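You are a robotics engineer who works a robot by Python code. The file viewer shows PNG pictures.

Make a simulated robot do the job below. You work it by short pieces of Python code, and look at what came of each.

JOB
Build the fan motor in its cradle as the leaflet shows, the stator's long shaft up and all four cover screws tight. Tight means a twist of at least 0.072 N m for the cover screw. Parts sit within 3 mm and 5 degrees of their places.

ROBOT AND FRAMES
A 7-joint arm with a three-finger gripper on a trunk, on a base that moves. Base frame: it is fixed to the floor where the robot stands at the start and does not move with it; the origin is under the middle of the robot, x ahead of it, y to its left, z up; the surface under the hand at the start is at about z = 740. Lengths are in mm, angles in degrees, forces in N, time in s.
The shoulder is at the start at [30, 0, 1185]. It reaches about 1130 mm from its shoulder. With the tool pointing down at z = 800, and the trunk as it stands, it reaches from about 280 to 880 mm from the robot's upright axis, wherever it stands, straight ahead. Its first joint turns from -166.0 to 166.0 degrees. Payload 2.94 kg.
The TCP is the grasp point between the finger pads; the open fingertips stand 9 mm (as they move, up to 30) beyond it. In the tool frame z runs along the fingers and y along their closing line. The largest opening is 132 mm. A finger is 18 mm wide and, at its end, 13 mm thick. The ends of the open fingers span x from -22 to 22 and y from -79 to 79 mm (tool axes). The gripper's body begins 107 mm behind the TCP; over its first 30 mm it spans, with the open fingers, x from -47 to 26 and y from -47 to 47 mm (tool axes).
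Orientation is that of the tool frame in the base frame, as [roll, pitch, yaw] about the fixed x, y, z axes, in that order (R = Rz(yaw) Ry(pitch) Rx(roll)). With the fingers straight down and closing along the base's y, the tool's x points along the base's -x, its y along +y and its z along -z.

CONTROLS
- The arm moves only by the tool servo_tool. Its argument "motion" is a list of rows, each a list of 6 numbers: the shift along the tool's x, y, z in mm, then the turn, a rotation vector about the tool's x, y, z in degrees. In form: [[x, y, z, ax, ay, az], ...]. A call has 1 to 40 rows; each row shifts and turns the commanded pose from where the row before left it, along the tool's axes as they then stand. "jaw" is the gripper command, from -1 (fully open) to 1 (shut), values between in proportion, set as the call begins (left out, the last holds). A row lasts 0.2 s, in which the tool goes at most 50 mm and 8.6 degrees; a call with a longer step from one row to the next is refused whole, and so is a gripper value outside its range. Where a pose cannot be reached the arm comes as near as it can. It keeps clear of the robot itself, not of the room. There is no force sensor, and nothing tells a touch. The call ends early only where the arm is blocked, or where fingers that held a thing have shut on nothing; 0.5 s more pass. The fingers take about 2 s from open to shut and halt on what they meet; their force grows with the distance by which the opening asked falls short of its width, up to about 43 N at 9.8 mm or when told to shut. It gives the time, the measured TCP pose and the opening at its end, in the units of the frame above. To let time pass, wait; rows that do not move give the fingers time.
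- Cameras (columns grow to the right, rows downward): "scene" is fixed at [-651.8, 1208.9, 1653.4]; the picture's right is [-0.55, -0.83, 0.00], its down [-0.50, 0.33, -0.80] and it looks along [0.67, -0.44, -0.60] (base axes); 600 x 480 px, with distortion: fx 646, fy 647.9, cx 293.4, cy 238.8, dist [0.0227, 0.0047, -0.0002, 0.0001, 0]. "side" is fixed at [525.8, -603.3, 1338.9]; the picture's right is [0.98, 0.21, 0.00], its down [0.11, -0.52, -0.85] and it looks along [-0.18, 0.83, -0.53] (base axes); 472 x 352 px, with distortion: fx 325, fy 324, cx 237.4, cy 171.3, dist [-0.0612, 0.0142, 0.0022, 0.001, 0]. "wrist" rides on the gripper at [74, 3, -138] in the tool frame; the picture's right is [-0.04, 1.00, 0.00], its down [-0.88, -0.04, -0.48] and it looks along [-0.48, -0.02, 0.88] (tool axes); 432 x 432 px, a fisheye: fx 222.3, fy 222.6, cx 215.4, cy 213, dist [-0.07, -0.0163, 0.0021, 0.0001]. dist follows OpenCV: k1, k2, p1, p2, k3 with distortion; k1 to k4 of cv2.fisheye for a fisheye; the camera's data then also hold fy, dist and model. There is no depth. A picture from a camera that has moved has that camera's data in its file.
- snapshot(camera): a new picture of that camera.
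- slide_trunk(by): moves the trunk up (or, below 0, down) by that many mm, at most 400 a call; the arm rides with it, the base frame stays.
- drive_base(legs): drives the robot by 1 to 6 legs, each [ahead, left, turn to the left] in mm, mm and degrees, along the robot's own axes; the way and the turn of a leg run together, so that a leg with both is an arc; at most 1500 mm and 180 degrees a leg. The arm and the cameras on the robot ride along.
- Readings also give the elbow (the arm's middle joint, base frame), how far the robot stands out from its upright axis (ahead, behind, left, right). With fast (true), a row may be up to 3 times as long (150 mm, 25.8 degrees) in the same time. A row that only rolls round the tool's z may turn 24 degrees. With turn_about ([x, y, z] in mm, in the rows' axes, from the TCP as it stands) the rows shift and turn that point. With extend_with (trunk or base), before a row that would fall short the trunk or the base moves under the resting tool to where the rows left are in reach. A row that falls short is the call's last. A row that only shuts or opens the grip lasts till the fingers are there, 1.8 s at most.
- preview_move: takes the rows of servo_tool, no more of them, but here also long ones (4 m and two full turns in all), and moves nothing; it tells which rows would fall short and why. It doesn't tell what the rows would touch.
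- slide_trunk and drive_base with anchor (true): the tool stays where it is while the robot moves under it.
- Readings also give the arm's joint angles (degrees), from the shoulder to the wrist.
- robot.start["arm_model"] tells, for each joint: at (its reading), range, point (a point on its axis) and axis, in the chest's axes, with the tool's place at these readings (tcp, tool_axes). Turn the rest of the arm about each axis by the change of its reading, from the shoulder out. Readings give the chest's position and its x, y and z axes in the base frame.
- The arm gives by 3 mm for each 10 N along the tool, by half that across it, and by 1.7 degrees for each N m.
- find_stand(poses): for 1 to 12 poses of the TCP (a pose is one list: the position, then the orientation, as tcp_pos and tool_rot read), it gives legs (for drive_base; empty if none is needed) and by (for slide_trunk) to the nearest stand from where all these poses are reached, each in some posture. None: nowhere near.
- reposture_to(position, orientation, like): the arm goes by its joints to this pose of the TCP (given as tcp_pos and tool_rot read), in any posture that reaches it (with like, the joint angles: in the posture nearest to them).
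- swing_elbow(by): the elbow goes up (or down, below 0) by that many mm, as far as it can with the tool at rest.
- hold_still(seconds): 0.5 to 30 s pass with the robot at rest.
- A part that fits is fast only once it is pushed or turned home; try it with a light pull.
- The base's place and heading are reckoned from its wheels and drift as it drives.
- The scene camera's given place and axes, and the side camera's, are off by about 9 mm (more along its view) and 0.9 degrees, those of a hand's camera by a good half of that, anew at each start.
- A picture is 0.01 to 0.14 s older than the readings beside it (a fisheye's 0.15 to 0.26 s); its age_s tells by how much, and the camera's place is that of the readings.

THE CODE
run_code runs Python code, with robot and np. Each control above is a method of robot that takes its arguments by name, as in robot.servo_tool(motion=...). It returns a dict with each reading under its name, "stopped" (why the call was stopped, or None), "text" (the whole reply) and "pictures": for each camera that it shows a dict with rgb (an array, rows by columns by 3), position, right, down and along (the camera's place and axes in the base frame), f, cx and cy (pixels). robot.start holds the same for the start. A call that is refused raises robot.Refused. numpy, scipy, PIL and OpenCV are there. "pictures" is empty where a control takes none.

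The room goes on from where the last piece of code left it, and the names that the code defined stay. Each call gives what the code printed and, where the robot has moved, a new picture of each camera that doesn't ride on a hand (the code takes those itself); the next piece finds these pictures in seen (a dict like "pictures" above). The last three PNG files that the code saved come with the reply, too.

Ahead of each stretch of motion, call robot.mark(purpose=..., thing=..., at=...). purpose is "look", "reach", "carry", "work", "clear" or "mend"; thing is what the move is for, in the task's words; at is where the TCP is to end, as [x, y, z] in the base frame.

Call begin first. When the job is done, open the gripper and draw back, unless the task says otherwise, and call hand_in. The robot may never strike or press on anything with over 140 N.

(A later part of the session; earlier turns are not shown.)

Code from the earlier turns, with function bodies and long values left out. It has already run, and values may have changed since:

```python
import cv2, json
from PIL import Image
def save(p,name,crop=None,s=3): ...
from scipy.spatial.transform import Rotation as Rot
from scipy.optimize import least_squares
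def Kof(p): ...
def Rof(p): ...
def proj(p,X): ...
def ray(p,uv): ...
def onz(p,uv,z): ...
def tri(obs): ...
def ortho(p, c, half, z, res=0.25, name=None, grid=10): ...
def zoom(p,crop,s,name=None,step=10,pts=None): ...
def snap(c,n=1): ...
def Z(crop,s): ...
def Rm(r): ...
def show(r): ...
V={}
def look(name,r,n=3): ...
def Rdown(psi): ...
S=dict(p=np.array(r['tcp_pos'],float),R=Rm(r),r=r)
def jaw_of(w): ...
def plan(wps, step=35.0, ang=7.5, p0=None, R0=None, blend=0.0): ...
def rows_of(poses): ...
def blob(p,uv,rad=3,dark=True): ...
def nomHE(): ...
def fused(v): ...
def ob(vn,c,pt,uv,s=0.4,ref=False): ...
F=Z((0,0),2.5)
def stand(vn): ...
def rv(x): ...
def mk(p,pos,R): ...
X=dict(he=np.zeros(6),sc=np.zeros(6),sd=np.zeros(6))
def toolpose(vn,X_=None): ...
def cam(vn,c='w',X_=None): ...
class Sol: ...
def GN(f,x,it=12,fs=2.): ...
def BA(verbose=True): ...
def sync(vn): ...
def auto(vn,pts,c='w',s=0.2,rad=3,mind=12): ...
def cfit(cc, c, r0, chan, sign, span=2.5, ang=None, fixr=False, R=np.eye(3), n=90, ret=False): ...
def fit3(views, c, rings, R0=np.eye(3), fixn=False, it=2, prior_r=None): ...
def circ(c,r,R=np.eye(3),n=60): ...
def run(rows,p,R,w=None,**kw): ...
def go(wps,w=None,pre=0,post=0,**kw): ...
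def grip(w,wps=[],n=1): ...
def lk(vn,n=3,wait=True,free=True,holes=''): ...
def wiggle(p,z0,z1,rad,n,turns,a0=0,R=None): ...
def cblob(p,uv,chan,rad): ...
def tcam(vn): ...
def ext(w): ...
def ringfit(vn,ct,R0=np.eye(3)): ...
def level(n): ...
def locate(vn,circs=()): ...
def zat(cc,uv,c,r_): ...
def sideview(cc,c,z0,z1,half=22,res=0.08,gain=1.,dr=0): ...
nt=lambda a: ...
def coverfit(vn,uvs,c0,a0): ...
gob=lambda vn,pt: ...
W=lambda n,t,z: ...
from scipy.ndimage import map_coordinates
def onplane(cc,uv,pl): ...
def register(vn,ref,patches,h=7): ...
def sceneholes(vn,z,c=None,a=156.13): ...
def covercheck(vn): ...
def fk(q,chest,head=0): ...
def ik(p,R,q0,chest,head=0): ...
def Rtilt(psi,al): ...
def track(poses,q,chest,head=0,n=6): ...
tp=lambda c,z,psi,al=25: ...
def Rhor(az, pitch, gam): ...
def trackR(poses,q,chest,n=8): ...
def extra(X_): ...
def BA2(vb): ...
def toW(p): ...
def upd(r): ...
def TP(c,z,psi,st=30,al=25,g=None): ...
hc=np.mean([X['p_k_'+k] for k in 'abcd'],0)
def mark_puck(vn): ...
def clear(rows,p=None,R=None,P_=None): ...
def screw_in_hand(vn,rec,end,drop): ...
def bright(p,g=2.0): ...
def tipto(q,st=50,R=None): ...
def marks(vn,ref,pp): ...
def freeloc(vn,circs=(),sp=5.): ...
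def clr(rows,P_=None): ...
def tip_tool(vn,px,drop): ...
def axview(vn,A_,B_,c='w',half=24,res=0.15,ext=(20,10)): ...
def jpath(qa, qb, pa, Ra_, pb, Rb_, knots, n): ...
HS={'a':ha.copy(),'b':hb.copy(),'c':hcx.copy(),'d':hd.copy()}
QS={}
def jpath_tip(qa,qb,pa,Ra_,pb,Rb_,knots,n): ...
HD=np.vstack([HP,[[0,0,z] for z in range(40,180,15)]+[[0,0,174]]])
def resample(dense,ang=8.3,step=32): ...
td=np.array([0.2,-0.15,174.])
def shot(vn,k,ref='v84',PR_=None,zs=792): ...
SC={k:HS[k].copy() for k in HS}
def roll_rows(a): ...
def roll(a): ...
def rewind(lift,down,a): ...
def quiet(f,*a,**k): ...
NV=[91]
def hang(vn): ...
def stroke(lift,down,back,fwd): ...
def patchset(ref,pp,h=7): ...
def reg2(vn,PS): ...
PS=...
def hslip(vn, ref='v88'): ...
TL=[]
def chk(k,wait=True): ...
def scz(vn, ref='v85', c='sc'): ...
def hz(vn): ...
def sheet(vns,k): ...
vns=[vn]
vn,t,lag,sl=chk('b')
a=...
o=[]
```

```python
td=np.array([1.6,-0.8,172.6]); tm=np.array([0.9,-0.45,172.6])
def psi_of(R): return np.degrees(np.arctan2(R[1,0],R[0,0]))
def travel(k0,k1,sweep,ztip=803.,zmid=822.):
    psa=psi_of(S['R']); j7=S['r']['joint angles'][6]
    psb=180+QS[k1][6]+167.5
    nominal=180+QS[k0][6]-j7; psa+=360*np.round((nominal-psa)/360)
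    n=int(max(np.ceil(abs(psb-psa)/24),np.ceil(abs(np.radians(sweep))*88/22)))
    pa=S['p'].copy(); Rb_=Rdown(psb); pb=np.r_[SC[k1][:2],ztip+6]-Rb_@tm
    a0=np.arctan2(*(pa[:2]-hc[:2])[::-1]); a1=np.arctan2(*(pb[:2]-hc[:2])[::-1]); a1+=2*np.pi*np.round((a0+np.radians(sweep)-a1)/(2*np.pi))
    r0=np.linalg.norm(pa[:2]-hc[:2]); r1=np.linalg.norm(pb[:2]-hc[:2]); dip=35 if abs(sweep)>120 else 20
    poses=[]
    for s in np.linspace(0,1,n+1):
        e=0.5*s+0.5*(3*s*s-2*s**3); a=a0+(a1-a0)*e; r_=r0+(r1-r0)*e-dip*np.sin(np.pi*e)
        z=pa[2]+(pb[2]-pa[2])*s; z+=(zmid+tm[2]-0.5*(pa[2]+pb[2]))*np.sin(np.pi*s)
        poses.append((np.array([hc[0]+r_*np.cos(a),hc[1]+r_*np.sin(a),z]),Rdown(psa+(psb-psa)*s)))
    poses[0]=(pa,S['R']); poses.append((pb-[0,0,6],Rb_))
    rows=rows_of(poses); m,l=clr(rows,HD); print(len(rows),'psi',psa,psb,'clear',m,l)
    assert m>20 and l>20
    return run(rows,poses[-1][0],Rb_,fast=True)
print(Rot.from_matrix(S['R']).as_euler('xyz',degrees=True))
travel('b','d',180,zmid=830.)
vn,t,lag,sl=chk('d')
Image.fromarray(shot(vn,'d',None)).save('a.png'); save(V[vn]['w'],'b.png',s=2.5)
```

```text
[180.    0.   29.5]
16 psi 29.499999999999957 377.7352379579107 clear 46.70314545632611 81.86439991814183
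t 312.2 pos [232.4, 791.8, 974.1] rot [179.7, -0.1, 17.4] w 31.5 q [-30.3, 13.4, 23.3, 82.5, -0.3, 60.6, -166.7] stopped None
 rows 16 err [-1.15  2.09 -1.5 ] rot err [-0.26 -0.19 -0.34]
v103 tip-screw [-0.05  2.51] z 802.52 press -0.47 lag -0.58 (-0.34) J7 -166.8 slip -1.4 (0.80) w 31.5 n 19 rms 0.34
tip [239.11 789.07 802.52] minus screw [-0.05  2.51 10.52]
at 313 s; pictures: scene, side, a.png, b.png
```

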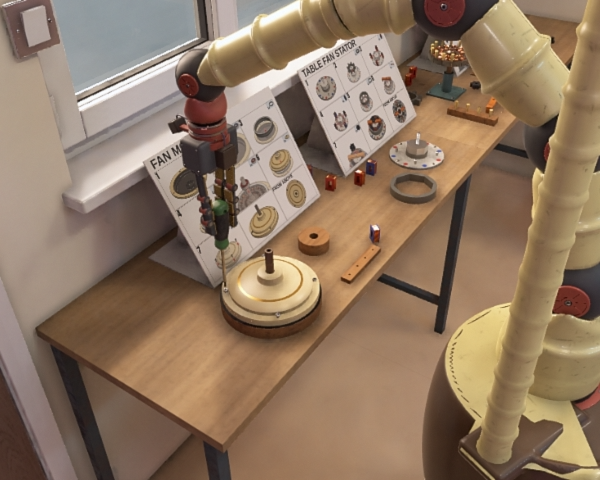

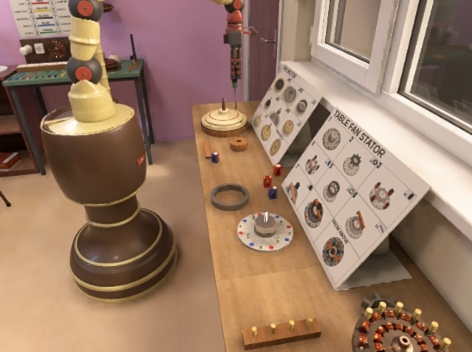

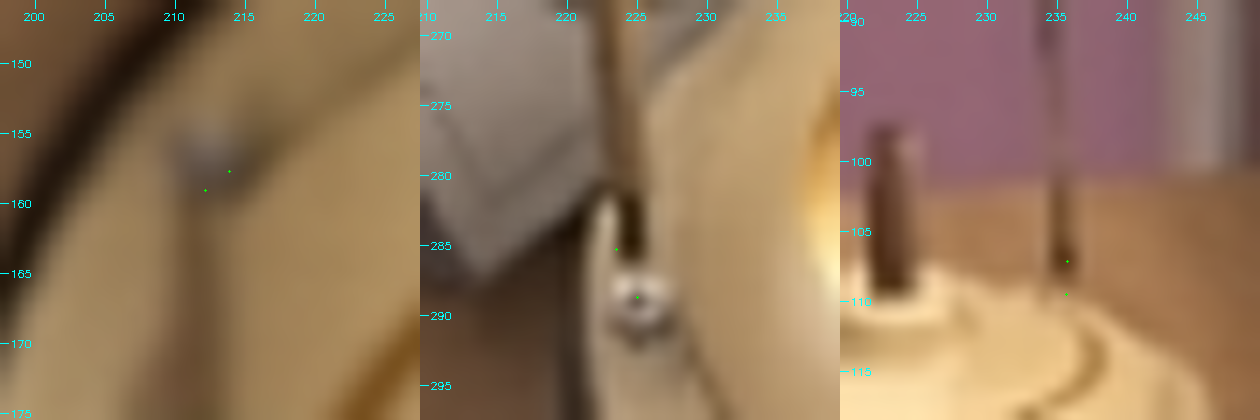

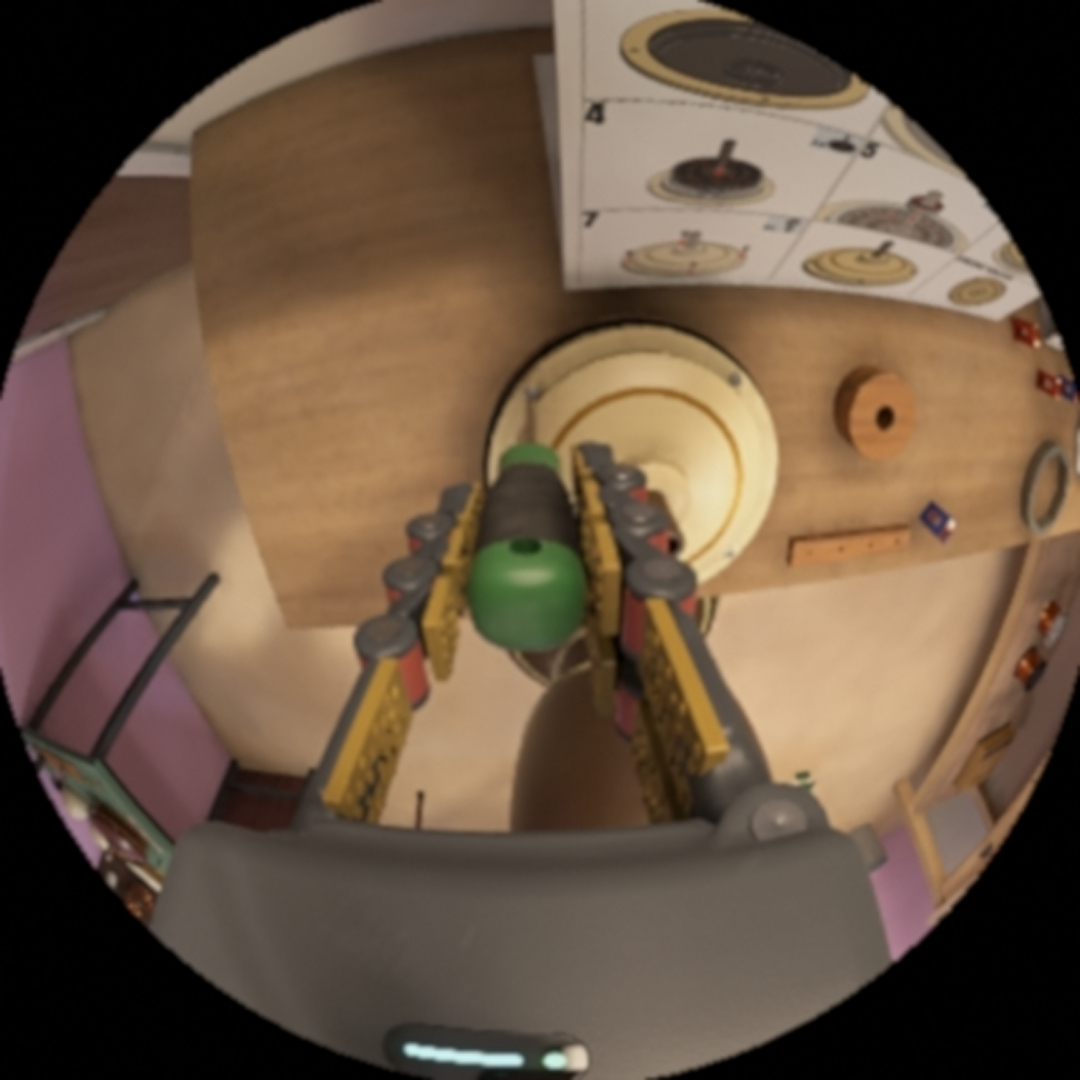

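```python
def autopatches(vn):
    cc=cam(vn); pts=[(np.r_[hc[:2]+61.5*np.array([np.cos(a),np.sin(a)]),802.5],802.5) for a in np.radians(np.arange(0,360,45))]
    pts+=[(np.r_[hc[:2]+99.2*np.array([np.cos(a),np.sin(a)]),782],782) for a in np.radians(np.arange(21,360,90))]
    pts+=[(X['p_puck'],769.4)]+[(np.r_[X['p_s%d'%i][:2],751],751) for i in (2,3,4)]+[(np.array([168.7,526.5,751]),751)]
    pts+=[(onplane(cam('v103'),np.array([F(*a)]),'L')[0],'L') for a in [(595,115),(590,218),(838,143),(725,152),(782,225),(927,203),(882,250),(570,286),(690,240),(976,292)]]
    o=[]
    for P_,pl in pts:
        u,v_=proj(cc,[P_])[0]
        if np.hypot(u-215.4,v_-213)>198 or v_>312 or (v_>146 and abs(u-214)<16) or (v_>164 and abs(u-216)<50+(v_-164)*0.48): continue
        o.append((((u+0.5)*2.5,(v_+0.5)*2.5),pl))
    return patchset(vn,o)
def newref(vn,k,px):
    global PS
    PS=autopatches(vn); SC[k]=onz(cam(vn),np.array(px,float),790.6); p,R=toolpose(vn); print(len(PS),'screw',SC[k],'tip-screw',p+R@td-SC[k]); return p,R
p,R=newref('v103','d',(212.8,157.2))
tm=np.array([1.0,-0.5,172.6])
d=np.r_[SC['d'][:2],791.6]-(p+R@tm); print(d)
robot.mark(purpose='work',thing='cover screw',at=[float(x) for x in S['p']+d-[0,0,6]])
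q=S['p']+d
go([(q+[0,0,2.5],None),(q+[0,0,-0.8],None),(q+[0,0,-3.8],None)])
vn,t,lag,sl=chk('d')
Image.fromarray(shot(vn,'d',None)).save('a.png')
```

```text
19 screw [239.24 788.26 790.6 ] tip-screw [-0.13  0.8  11.92]
[  0.62  -0.34 -10.92]
t 313.5 pos [233.0, 791.9, 965.0] rot [179.8, 0.0, 17.4] w 31.5 q [-30.2, 13.9, 23.7, 82.5, -0.2, 59.7, -166.9] stopped None
 rows 3 err [-1.17  2.53  4.12] rot err [-0.19 -0.06 -0.34]
v104 tip-screw [0.06 0.93] z 793.34 press 5.07 lag -0.58 (-0.23) J7 -166.9 slip -1.4 (0.81) w 31.5 n 18 rms 0.09
tip [239.3  789.19 793.34] minus screw [0.06 0.93 1.34]
at 314 s; pictures: scene, side, a.png
```

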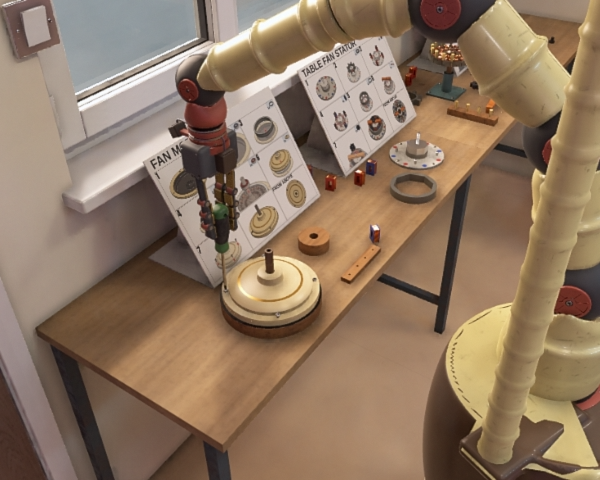

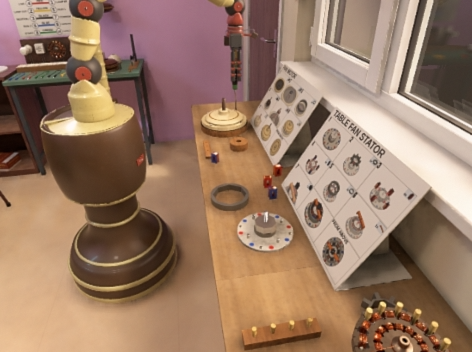

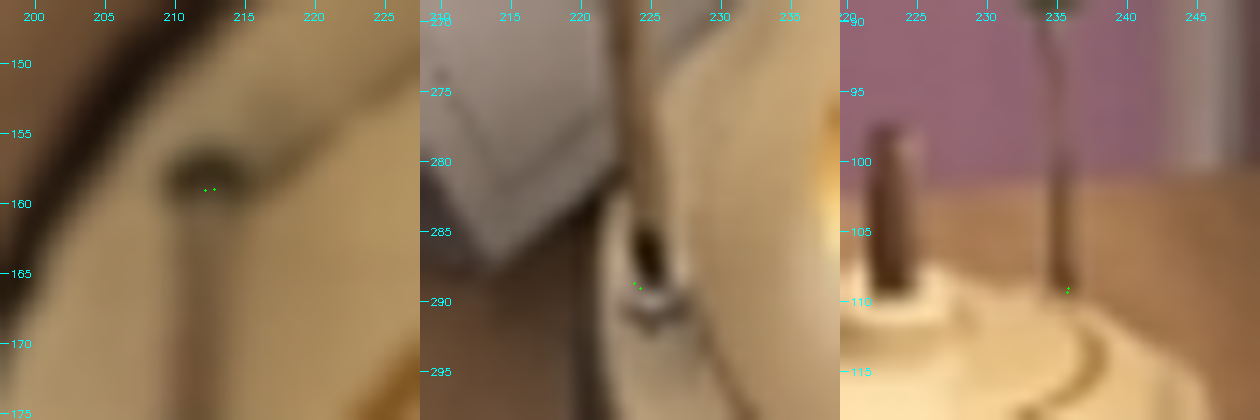

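```python
quiet(roll,335); vn,t,lag,sl=chk('d'); print(S['r']['tcp_pos'])
sheet(['v104',vn],'d')
```

```text
v105 tip-screw [0.08 1.64] z 791.07 press 2.80 lag -0.24 (-0.03) J7 168.1 slip -0.8 (0.88) w 31.5 n 11 rms 0.09
[234.3, 791.9, 963.2]
at 318 s; pictures: scene, side, a.png
```

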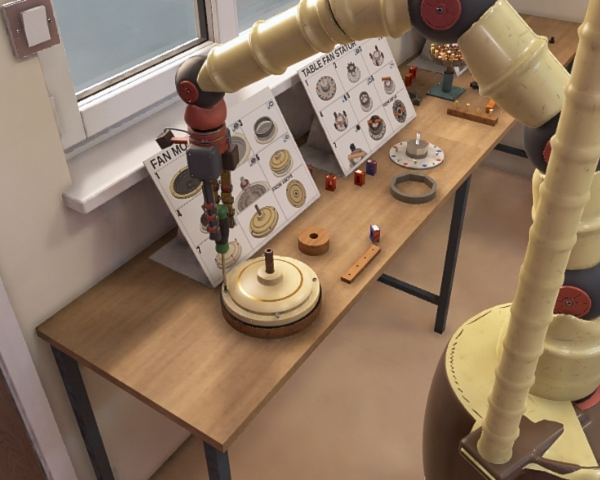

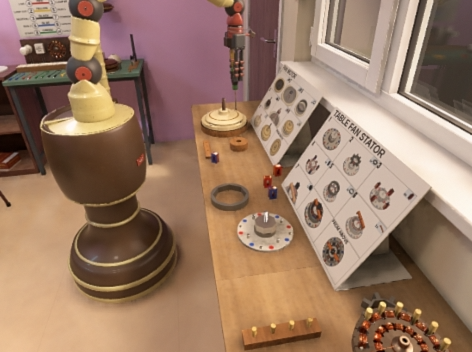

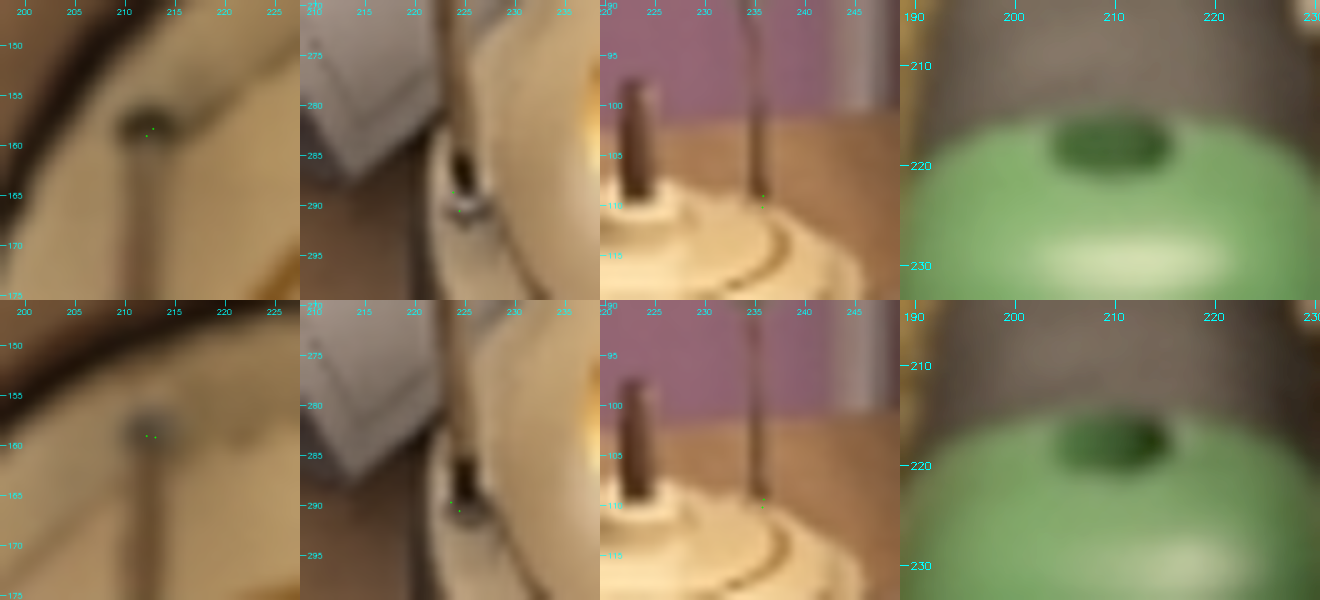

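```python
SC['d'][:2]=TL[-1][2][:2]
def strokes(k,n,lift=7.0):
    vns=[]; zprev=TL[-1][2][2]
    for i in range(n):
        quiet(rewind,lift,lift+0.62,336); vn,t,lag,sl=chk(k)
        if t[2]-zprev>2.1: print('not seated'); vns.append(vn); break
        quiet(roll,336); vn,t,lag,sl=chk(k); vns.append(vn)
        if lag>0.45 or not 0.25<zprev-t[2]<1.1: print('odd'); break
        zprev=t[2]
    sheet(vns[-4:],k)
strokes('d',4)
```

```text
v106 tip-screw [ 0.21 -0.34] z 792.85 press 5.21 lag -0.31 (0.06) J7 -168.1 slip -1.4 (0.85) w 31.5 n 18 rms 0.08
v107 tip-screw [0.06 0.21] z 790.48 press 2.83 lag -0.17 (0.07) J7 167.9 slip -0.9 (0.89) w 31.5 n 11 rms 0.09
v108 tip-screw [ 0.65 -0.05] z 792.18 press 5.15 lag -0.30 (-0.04) J7 -168.3 slip -1.3 (0.87) w 31.5 n 17 rms 0.10
v109 tip-screw [0.25 0.59] z 789.98 press 2.95 lag -0.15 (0.07) J7 167.8 slip -0.9 (0.90) w 31.5 n 11 rms 0.09
v110 tip-screw [0.72 0.25] z 791.58 press 5.17 lag -0.18 (0.06) J7 -168.2 slip -1.3 (0.89) w 31.5 n 17 rms 0.09
v111 tip-screw [0.06 0.77] z 789.64 press 3.24 lag -0.20 (0.16) J7 167.9 slip -0.9 (0.90) w 31.5 n 11 rms 0.09
v112 tip-screw [0.79 0.41] z 790.93 press 5.14 lag -0.25 (-0.04) J7 -168.4 slip -1.3 (0.89) w 31.5 n 17 rms 0.08
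v113 tip-screw [0.02 0.8 ] z 788.78 press 2.99 lag -0.15 (0.06) J7 167.7 slip -0.9 (0.89) w 31.5 n 11 rms 0.09
at 349 s; pictures: scene, side, a.png
```

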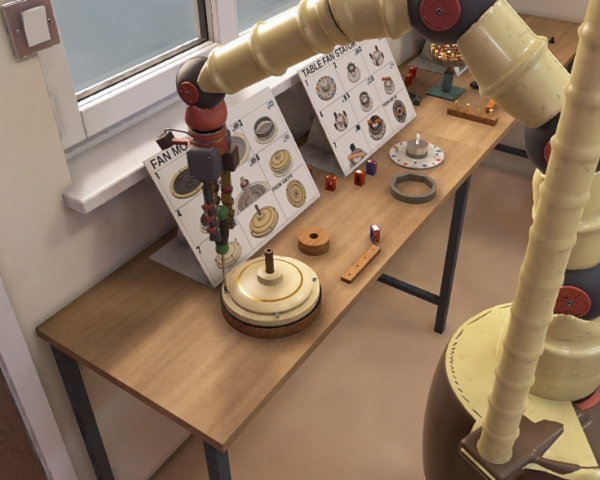

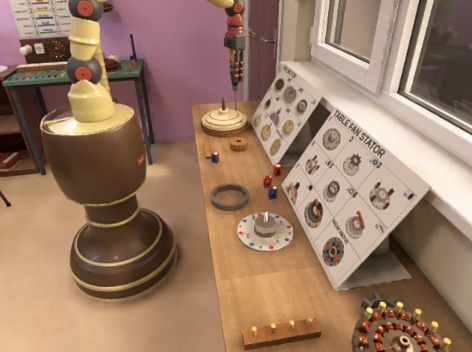

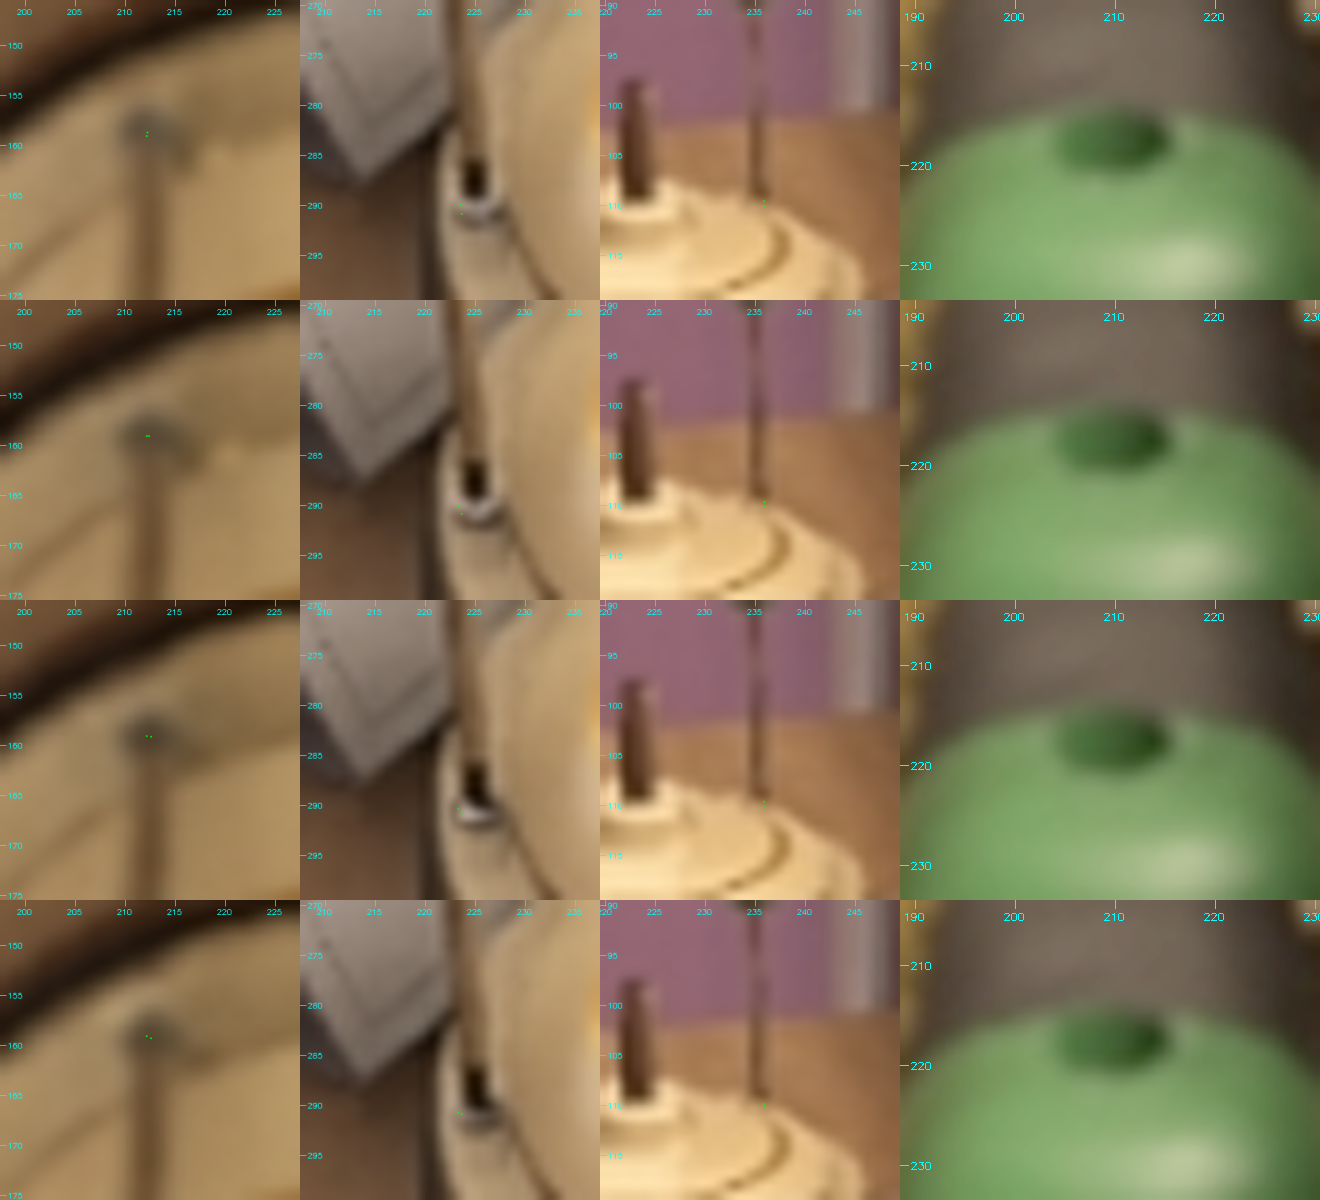

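```python
def finish(k,pieces,thr=0.45):
    vns=[]; zp=None
    for a in pieces:
        quiet(roll,a); vn,t,lag,sl=chk(k,wait=False); vns.append(vn)
        lag2=np.degrees(Rot.from_matrix(S['mR']@S['R'].T).as_rotvec())[2]
        print('    read z',S['r']['tcp_pos'][2])
        if lag2>thr or (zp is not None and t[2]>zp+1.0): return vns,True
        zp=t[2]
    return vns,False
def finish(k,pieces,thr=0.45):
    vns=[]; zp=None
    for a in pieces:
        quiet(roll,a); l1=np.degrees(Rot.from_matrix(S['mR']@S['R'].T).as_rotvec())[2]; z1=S['mp'][2]
        vn,t,lag,sl=chk(k); vns.append(vn)
        lag2=0.5*(l1+np.degrees(Rot.from_matrix(S['mR']@S['R'].T).as_rotvec())[2])
        print('    read z',z1,S['mp'][2],'lag',round(lag2,2))
        if lag2>thr or (zp is not None and t[2]>zp+1.0): return vns,True
        zp=t[2]
    return vns,False
zprev=TL[-1][2][2]
quiet(rewind,7.5,8.3,336); vn,t,lag,sl=chk('d')
assert t[2]-zprev<2.1
vns,done=finish('d',[192,72,72])
if not done:
    zprev=TL[-1][2][2]
    quiet(rewind,7.5,8.6,336); vn,t,lag,sl=chk('d')
    assert t[2]-zprev<2.1
    vns,done=finish('d',[90,24,24,24,24,24,24,24,24,24,24])
sheet(vns[-4:],'d')
```

```text
v114 tip-screw [0.6  0.54] z 790.34 press 5.35 lag -0.44 (-0.34) J7 -168.1 slip -1.3 (0.87) w 31.5 n 17 rms 0.08
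v115 tip-screw [-2.19 -1.71] z 789.34 press 4.34 lag -0.28 (-0.14) J7 24.0 slip 13.9 (0.77) w 31.5 n 10 rms 0.39
    read z 960.3 960.3 lag 0.01
v116 tip-screw [-2.2  -0.01] z 787.62 press 2.62 lag -0.27 (-0.24) J7 96.0 slip 13.8 (0.76) w 31.5 n 3 rms 0.15
    read z 960.2 960.2 lag -0.19
v117 tip-screw [0.01 0.99] z 788.22 press 3.24 lag -0.42 (-0.14) J7 168.1 slip -1.1 (0.89) w 31.5 n 11 rms 0.09
    read z 960.6 960.6 lag -0.14
v118 tip-screw [0.75 0.53] z 789.60 press 5.71 lag -0.30 (-0.03) J7 -168.2 slip -1.3 (0.87) w 31.5 n 17 rms 0.09
v119 tip-screw [ 1.14 -2.43] z 788.96 press 5.06 lag -0.42 (-0.04) J7 -78.0 slip 13.9 (0.81) w 31.5 n 14 rms 0.17
    read z 961.1 961.1 lag -0.04
v120 tip-screw [ 0.3  -2.82] z 788.09 press 4.19 lag -0.28 (0.06) J7 -54.3 slip 13.9 (0.75) w 31.5 n 14 rms 0.19
    read z 960.9 960.9 lag 0.06
v121 tip-screw [-0.23 -3.07] z 787.49 press 3.58 lag -0.39 (-0.14) J7 -30.1 slip 13.9 (0.75) w 31.5 n 14 rms 0.18
    read z 960.9 960.9 lag -0.09
v122 tip-screw [-1.39 -2.97] z 787.87 press 3.96 lag -0.07 (0.16) J7 -6.3 slip -1.8 (0.78) w 31.5 n 13 rms 0.19
    read z 960.8 960.8 lag 0.16
v123 tip-screw [-1.78 -2.29] z 787.80 press 3.89 lag 0.04 (0.06) J7 18.0 slip 13.9 (0.75) w 31.5 n 11 rms 0.44
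    read z 960.8 960.8 lag 0.26
v124 tip-screw [-2.15 -1.17] z 788.58 press 4.68 lag -0.25 (0.06) J7 41.9 slip 13.9 (0.75) w 31.5 n 8 rms 0.33
    read z 960.7 960.7 lag 0.01
v125 tip-screw [-1.11  1.34] z 789.30 press 5.39 lag -0.15 (0.16) J7 65.6 slip 13.9 (0.73) w 31.5 n 6 rms 0.30
    read z 960.7 960.7 lag 0.16
v126 tip-screw [-2.08 -0.4 ] z 786.85 press 2.96 lag 0.12 (0.16) J7 89.5 slip -2.3 (0.84) w 31.5 n 1 rms 0.21
    read z 959.9 959.9 lag 0.16
v127 tip-screw [-1.74  0.3 ] z 787.10 press 3.21 lag 0.30 (0.56) J7 113.3 slip 13.6 (0.79) w 31.5 n 7 rms 0.18
    read z 959.9 959.9 lag 0.61
at 374 s; pictures: scene, side, a.png
```

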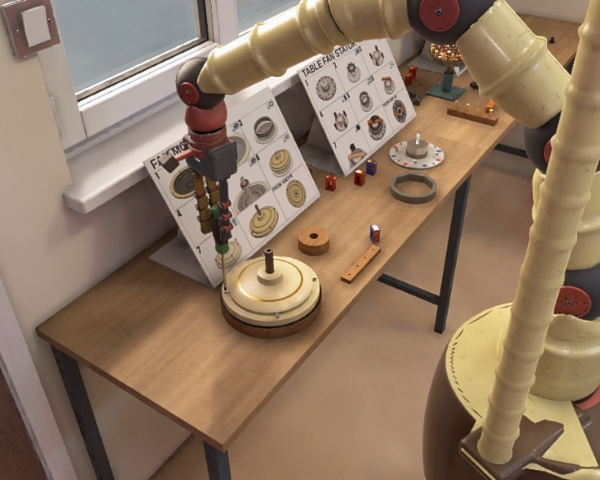

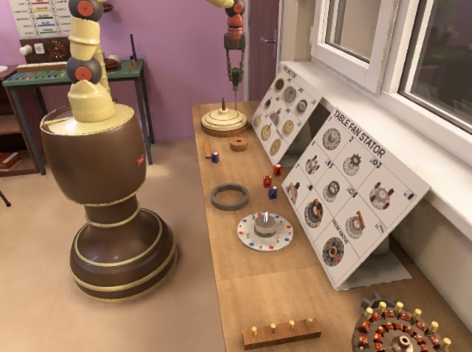

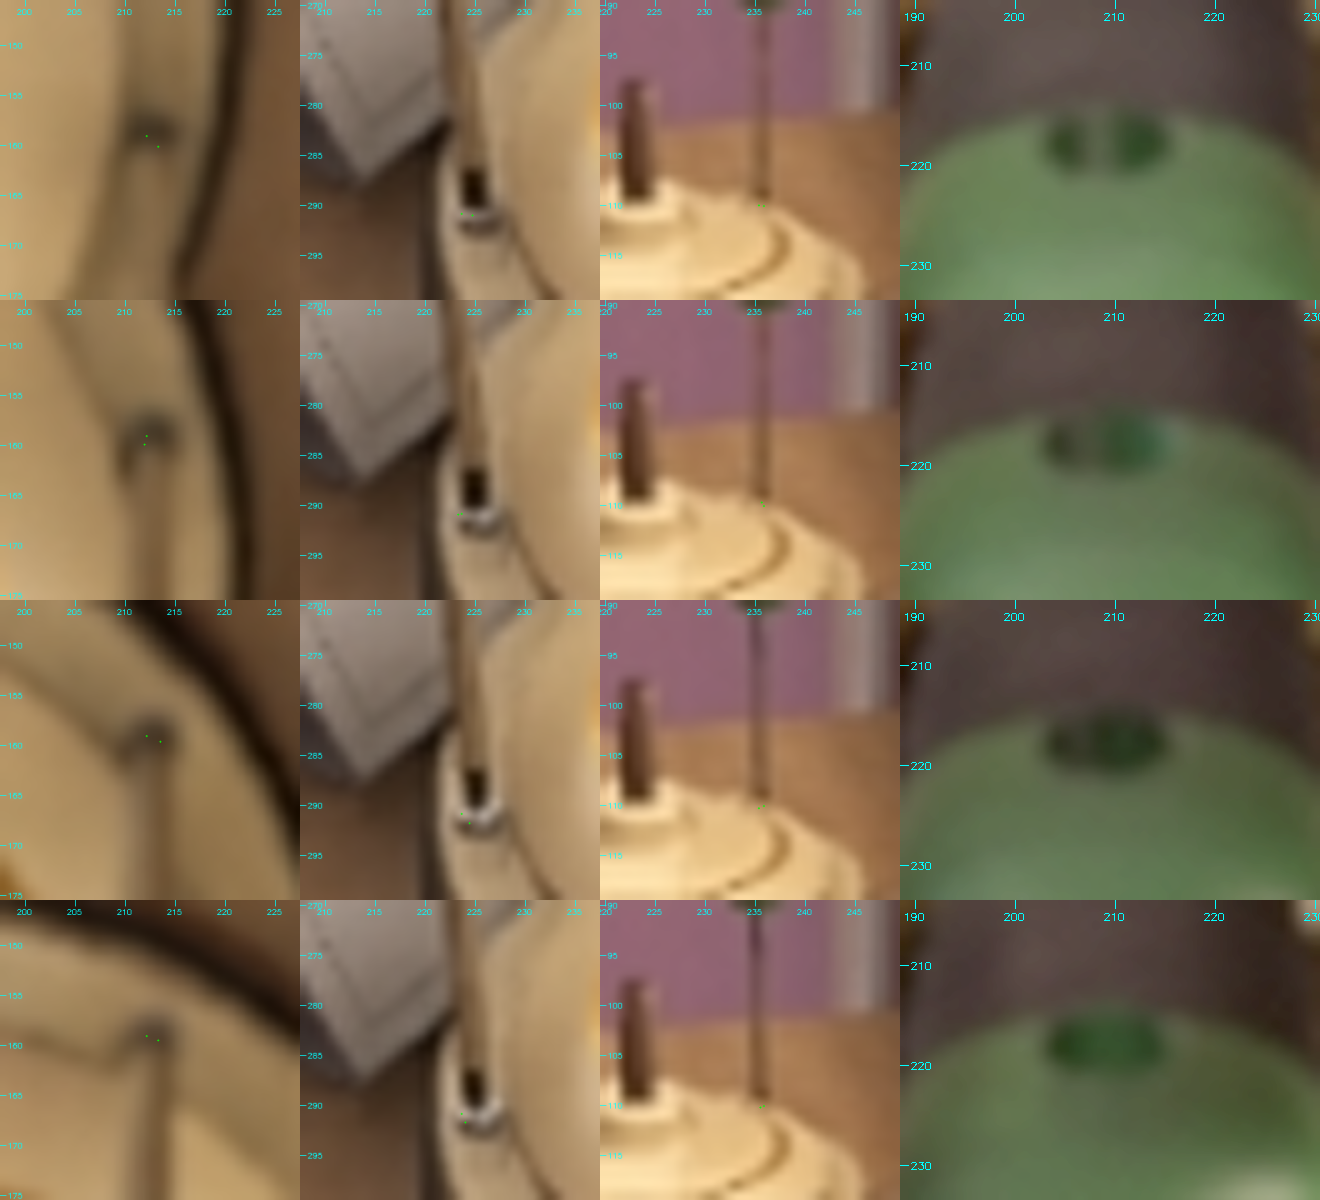

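```python
vns,done=finish('d',[8]); sheet(['v127']+vns,'d')
```

```text
v128 tip-screw [-1.58  0.37] z 787.03 press 3.14 lag 0.06 (0.06) J7 121.5 slip 13.7 (0.77) w 31.5 n 8 rms 0.15
    read z 959.9 959.9 lag 0.11
at 375 s; pictures: scene, side, a.png
```

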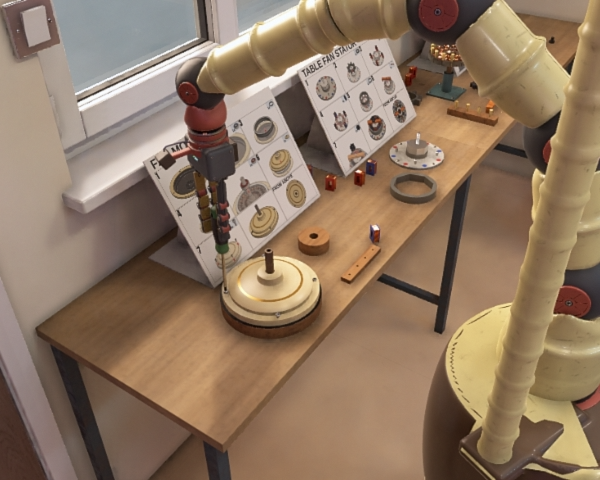

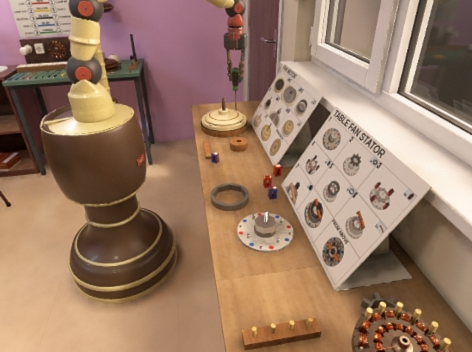

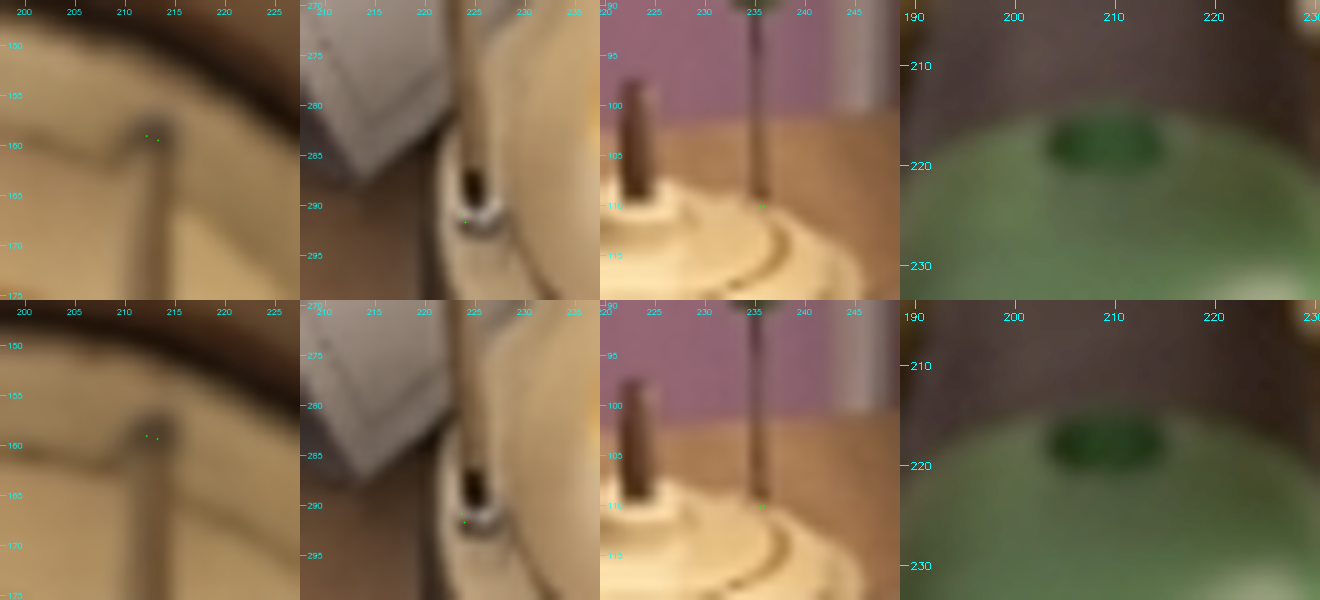

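```python
vns,done=finish('d',[16,16,15],thr=0.75); sheet(['v128']+vns,'d')
```

```text
v129 tip-screw [-1.19  0.75] z 787.42 press 3.53 lag 0.56 (0.66) J7 137.0 slip -2.3 (0.80) w 31.5 n 8 rms 0.14
    read z 959.9 959.9 lag 0.76
at 376 s; pictures: scene, side, a.png
```

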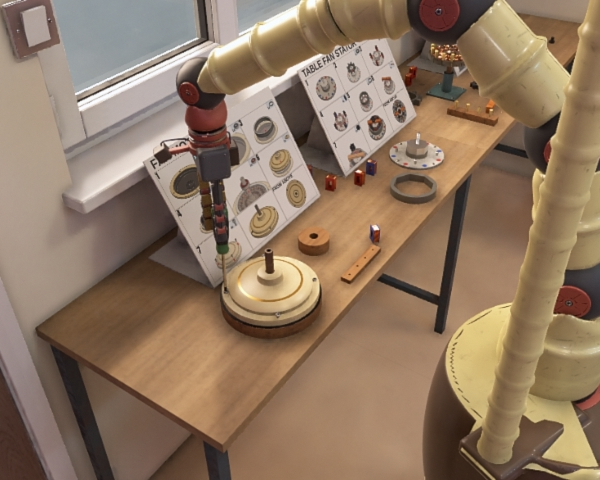

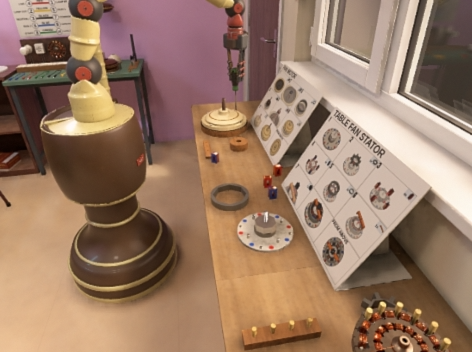

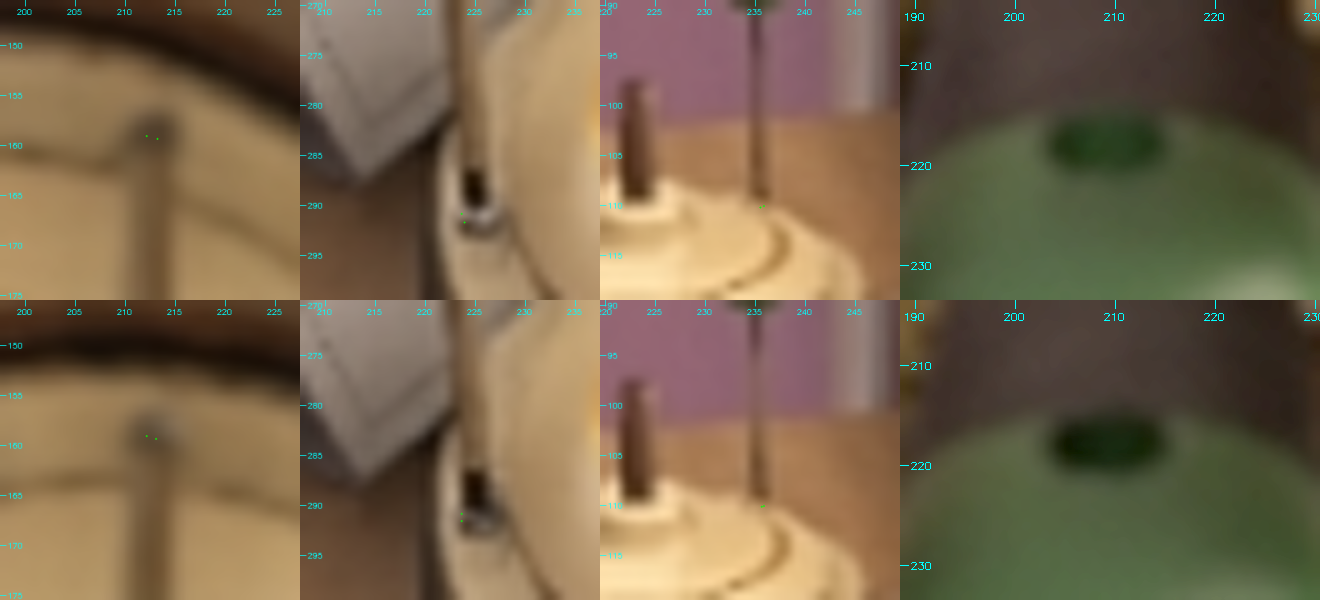

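```python
robot.mark(purpose='carry',thing='screwdriver',at=[float(x) for x in HS['c']+[0,0,180]])
go([(S['p']+[0,0,7],None),(S['p']+[0,0,20],None)])
SC['c']=HS['c']+[0.8,-1.0,0]
travel('d','c',90,zmid=820.)
vn='v%d'%NV[0]; NV[0]+=1; lk(vn,free=False); SC['c']=HS['c'].copy()
Image.fromarray(shot(vn,'c',None)).save('a.png'); save(V[vn]['w'],'b.png',s=2.5)
o=[]
for k in ('v102',vn):
    u2=proj(cam(k,'sc'),[HS['d'],HS['d']+[0,0,3.4],HS['d']+[0,0,8]]); o.append(zoom(V[k]['sc'],(214,280,238,300),22,step=5,pts=u2))
Image.fromarray(np.hstack(o)).save('c.png')
```

```text
t 377.3 pos [233.5, 790.3, 969.2] rot [179.8, 0.1, 73.1] w 31.1 q [-30.2, 12.5, 24.7, 82.4, -0.2, 59.9, 137.5] stopped None
 rows 2 err [-0.67  0.93 -7.3 ] rot err [-0.15 -0.16  0.36]
14 psi 72.73523795791075 380.24587636626825 clear 61.35798065949372 89.6514702273769
t 381.3 pos [112.7, 743.8, 974.7] rot [179.7, 0.1, 20.0] w 31.1 q [-32.6, -4.3, 28.7, 100.8, -0.2, 54.8, -167.1] stopped None
 rows 14 err [-1.11  1.04 -0.9 ] rot err [-0.32 -0.01 -0.25]
t 381.8 pos [112.6, 744.0, 974.7] rot [179.6, 0.1, 20.0] w 31.1 q [-32.6, -4.3, 28.7, 100.8, -0.3, 54.8, -167.0] stopped None
v130 pose [117.57 739.8  974.28] [179.65   0.08  20.02] minus cmd [-1.08  0.79 -1.32]
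tip [118.93 740.04 801.67] minus screw [ 0.31 -0.79  9.67]
at 382 s; pictures: scene, side, a.png, b.png, c.png
```

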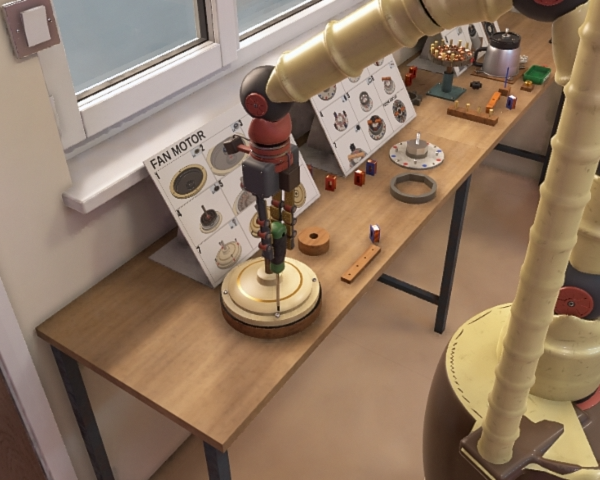

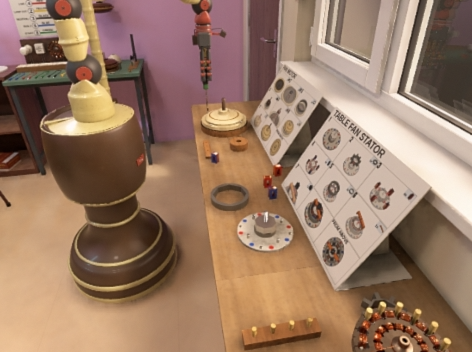

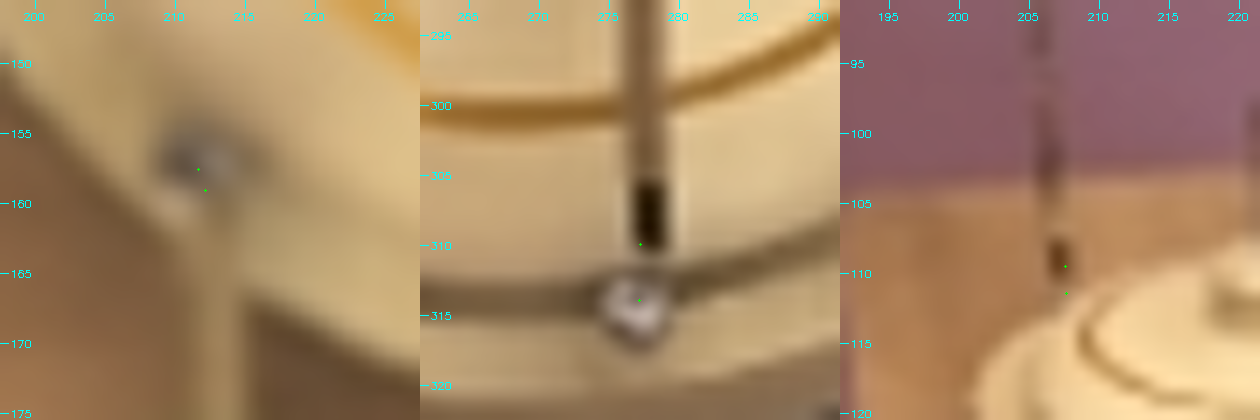

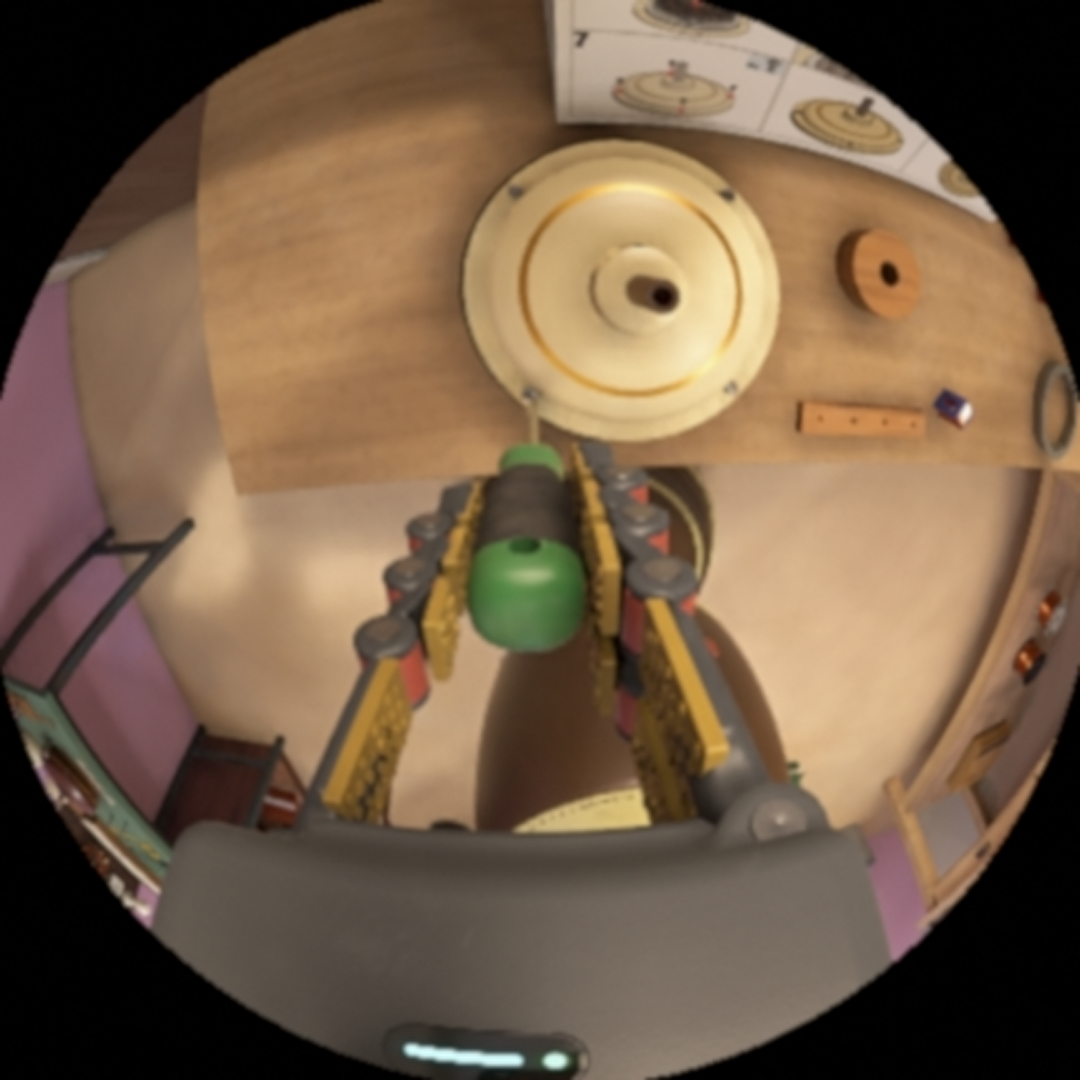

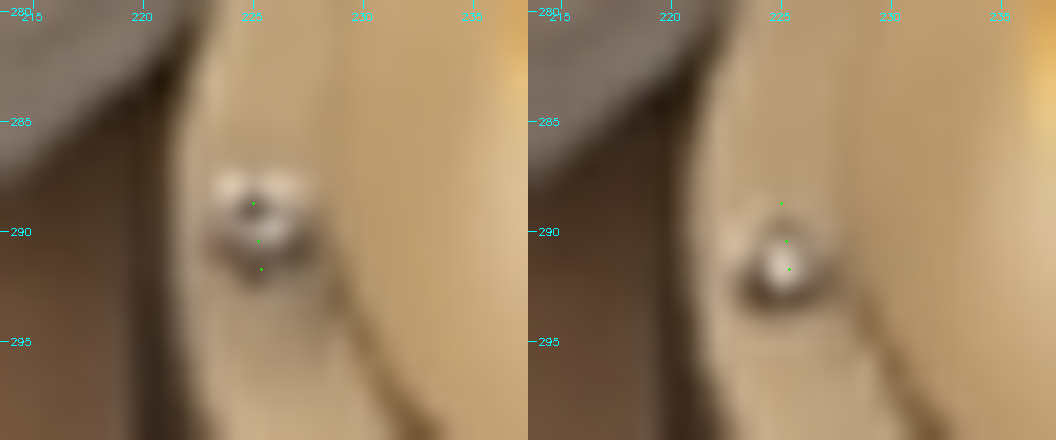

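```python
def nz(vn,c,crop,s): return zoom(V[vn][c],crop,s)
Image.fromarray(np.hstack([nz(k,'sc',(212,240,330,345),6) for k in ('v83','v130')])).save('a.png')
Image.fromarray(np.hstack([nz(k,'sd',(195,92,255,142),11) for k in ('v83','v130')])).save('b.png')
def shift2(ref,vn,c,u,v_,h=5):
    us,vs_=np.meshgrid(np.arange(-h,h+1)+int(u),np.arange(-h,h+1)+int(v_)); A_=V[ref][c]['rgb'].astype(float).mean(2)[vs_,us]; B_=V[vn][c]['rgb'].astype(float).mean(2); A_=(A_-A_.mean())/A_.std()
    def f(d):
        b=map_coordinates(B_,[vs_+d[1],us+d[0]],order=3); return np.r_[((b-b.mean())/b.std()-A_).ravel(),0.05*d]
    return least_squares(f,[0.01,0.01]).x.round(2)
for nm,c,u,v_ in [('shaft top','sc',269,252),('left edge','sc',221,283),('right edge','sc',321,293),('front edge','sc',260,324),('cradle front','sc',268,337),('cradle left','sc',227,320),('cradle right','sc',316,321),('puck','sc',314,235),('shaft top','sd',223,98),('left','sd',201,121),('right','sd',246,120)]:
    print(nm,c,[shift2('v83',k,c,u,v_,4) for k in ('v97','v102','v113','v129','v130')])
```

```text
shaft top sc [array([-0.02,  0.  ]), array([ 0.19, -0.41]), array([ 0.18, -0.41]), array([ 0.25, -0.39]), array([-0.24,  1.33])]
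left edge sc [array([-0.03, -0.01]), array([-0.03,  0.  ]), array([-1.35,  2.85]), array([ 1.5 , -1.62]), array([-0.47,  0.38])]
right edge sc [array([-0.09,  0.19]), array([-0.05, -0.2 ]), array([-0.  , -0.03]), array([-0.  , -0.07]), array([-0.14, -0.61])]
front edge sc [array([-0.12, -0.02]), array([ 0.32, -0.18]), array([ 0.28, -0.19]), array([ 0.27, -0.19]), array([-0.26,  0.07])]
cradle front sc [array([-0.07,  0.05]), array([0.08, 0.05]), array([0.04, 0.1 ]), array([0.09, 0.08]), array([0.03, 0.11])]
cradle left sc [array([-0.01, -0.02]), array([-0.05, -0.07]), array([-0.02, -0.04]), array([-0.01, -0.04]), array([-0.01, -0.02])]
cradle right sc [array([-0.36,  0.01]), array([-0.23, -0.06]), array([-0.24, -0.02]), array([-0.24,  0.05]), array([-0.29,  0.05])]
puck sc [array([2.23, 3.96]), array([-0.07, -0.42]), array([ 0.02, -0.  ]), array([0.02, 0.  ]), array([0.01, 0.  ])]
shaft top sd [array([ 0.05, -0.02]), array([0.03, 0.03]), array([0.07, 0.02]), array([0.06, 0.01]), array([-0.21, -0.23])]
left sd [array([-0.03, -0.08]), array([0.13, 0.1 ]), array([0.11, 0.16]), array([0.14, 0.23]), array([0.07, 0.07])]
right sd [array([ 0.04, -0.06]), array([0.23, 0.05]), array([0.24, 0.05]), array([0.23, 0.09]), array([ 0.2 , -0.01])]
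at 382 s; pictures: a.png, b.png
```

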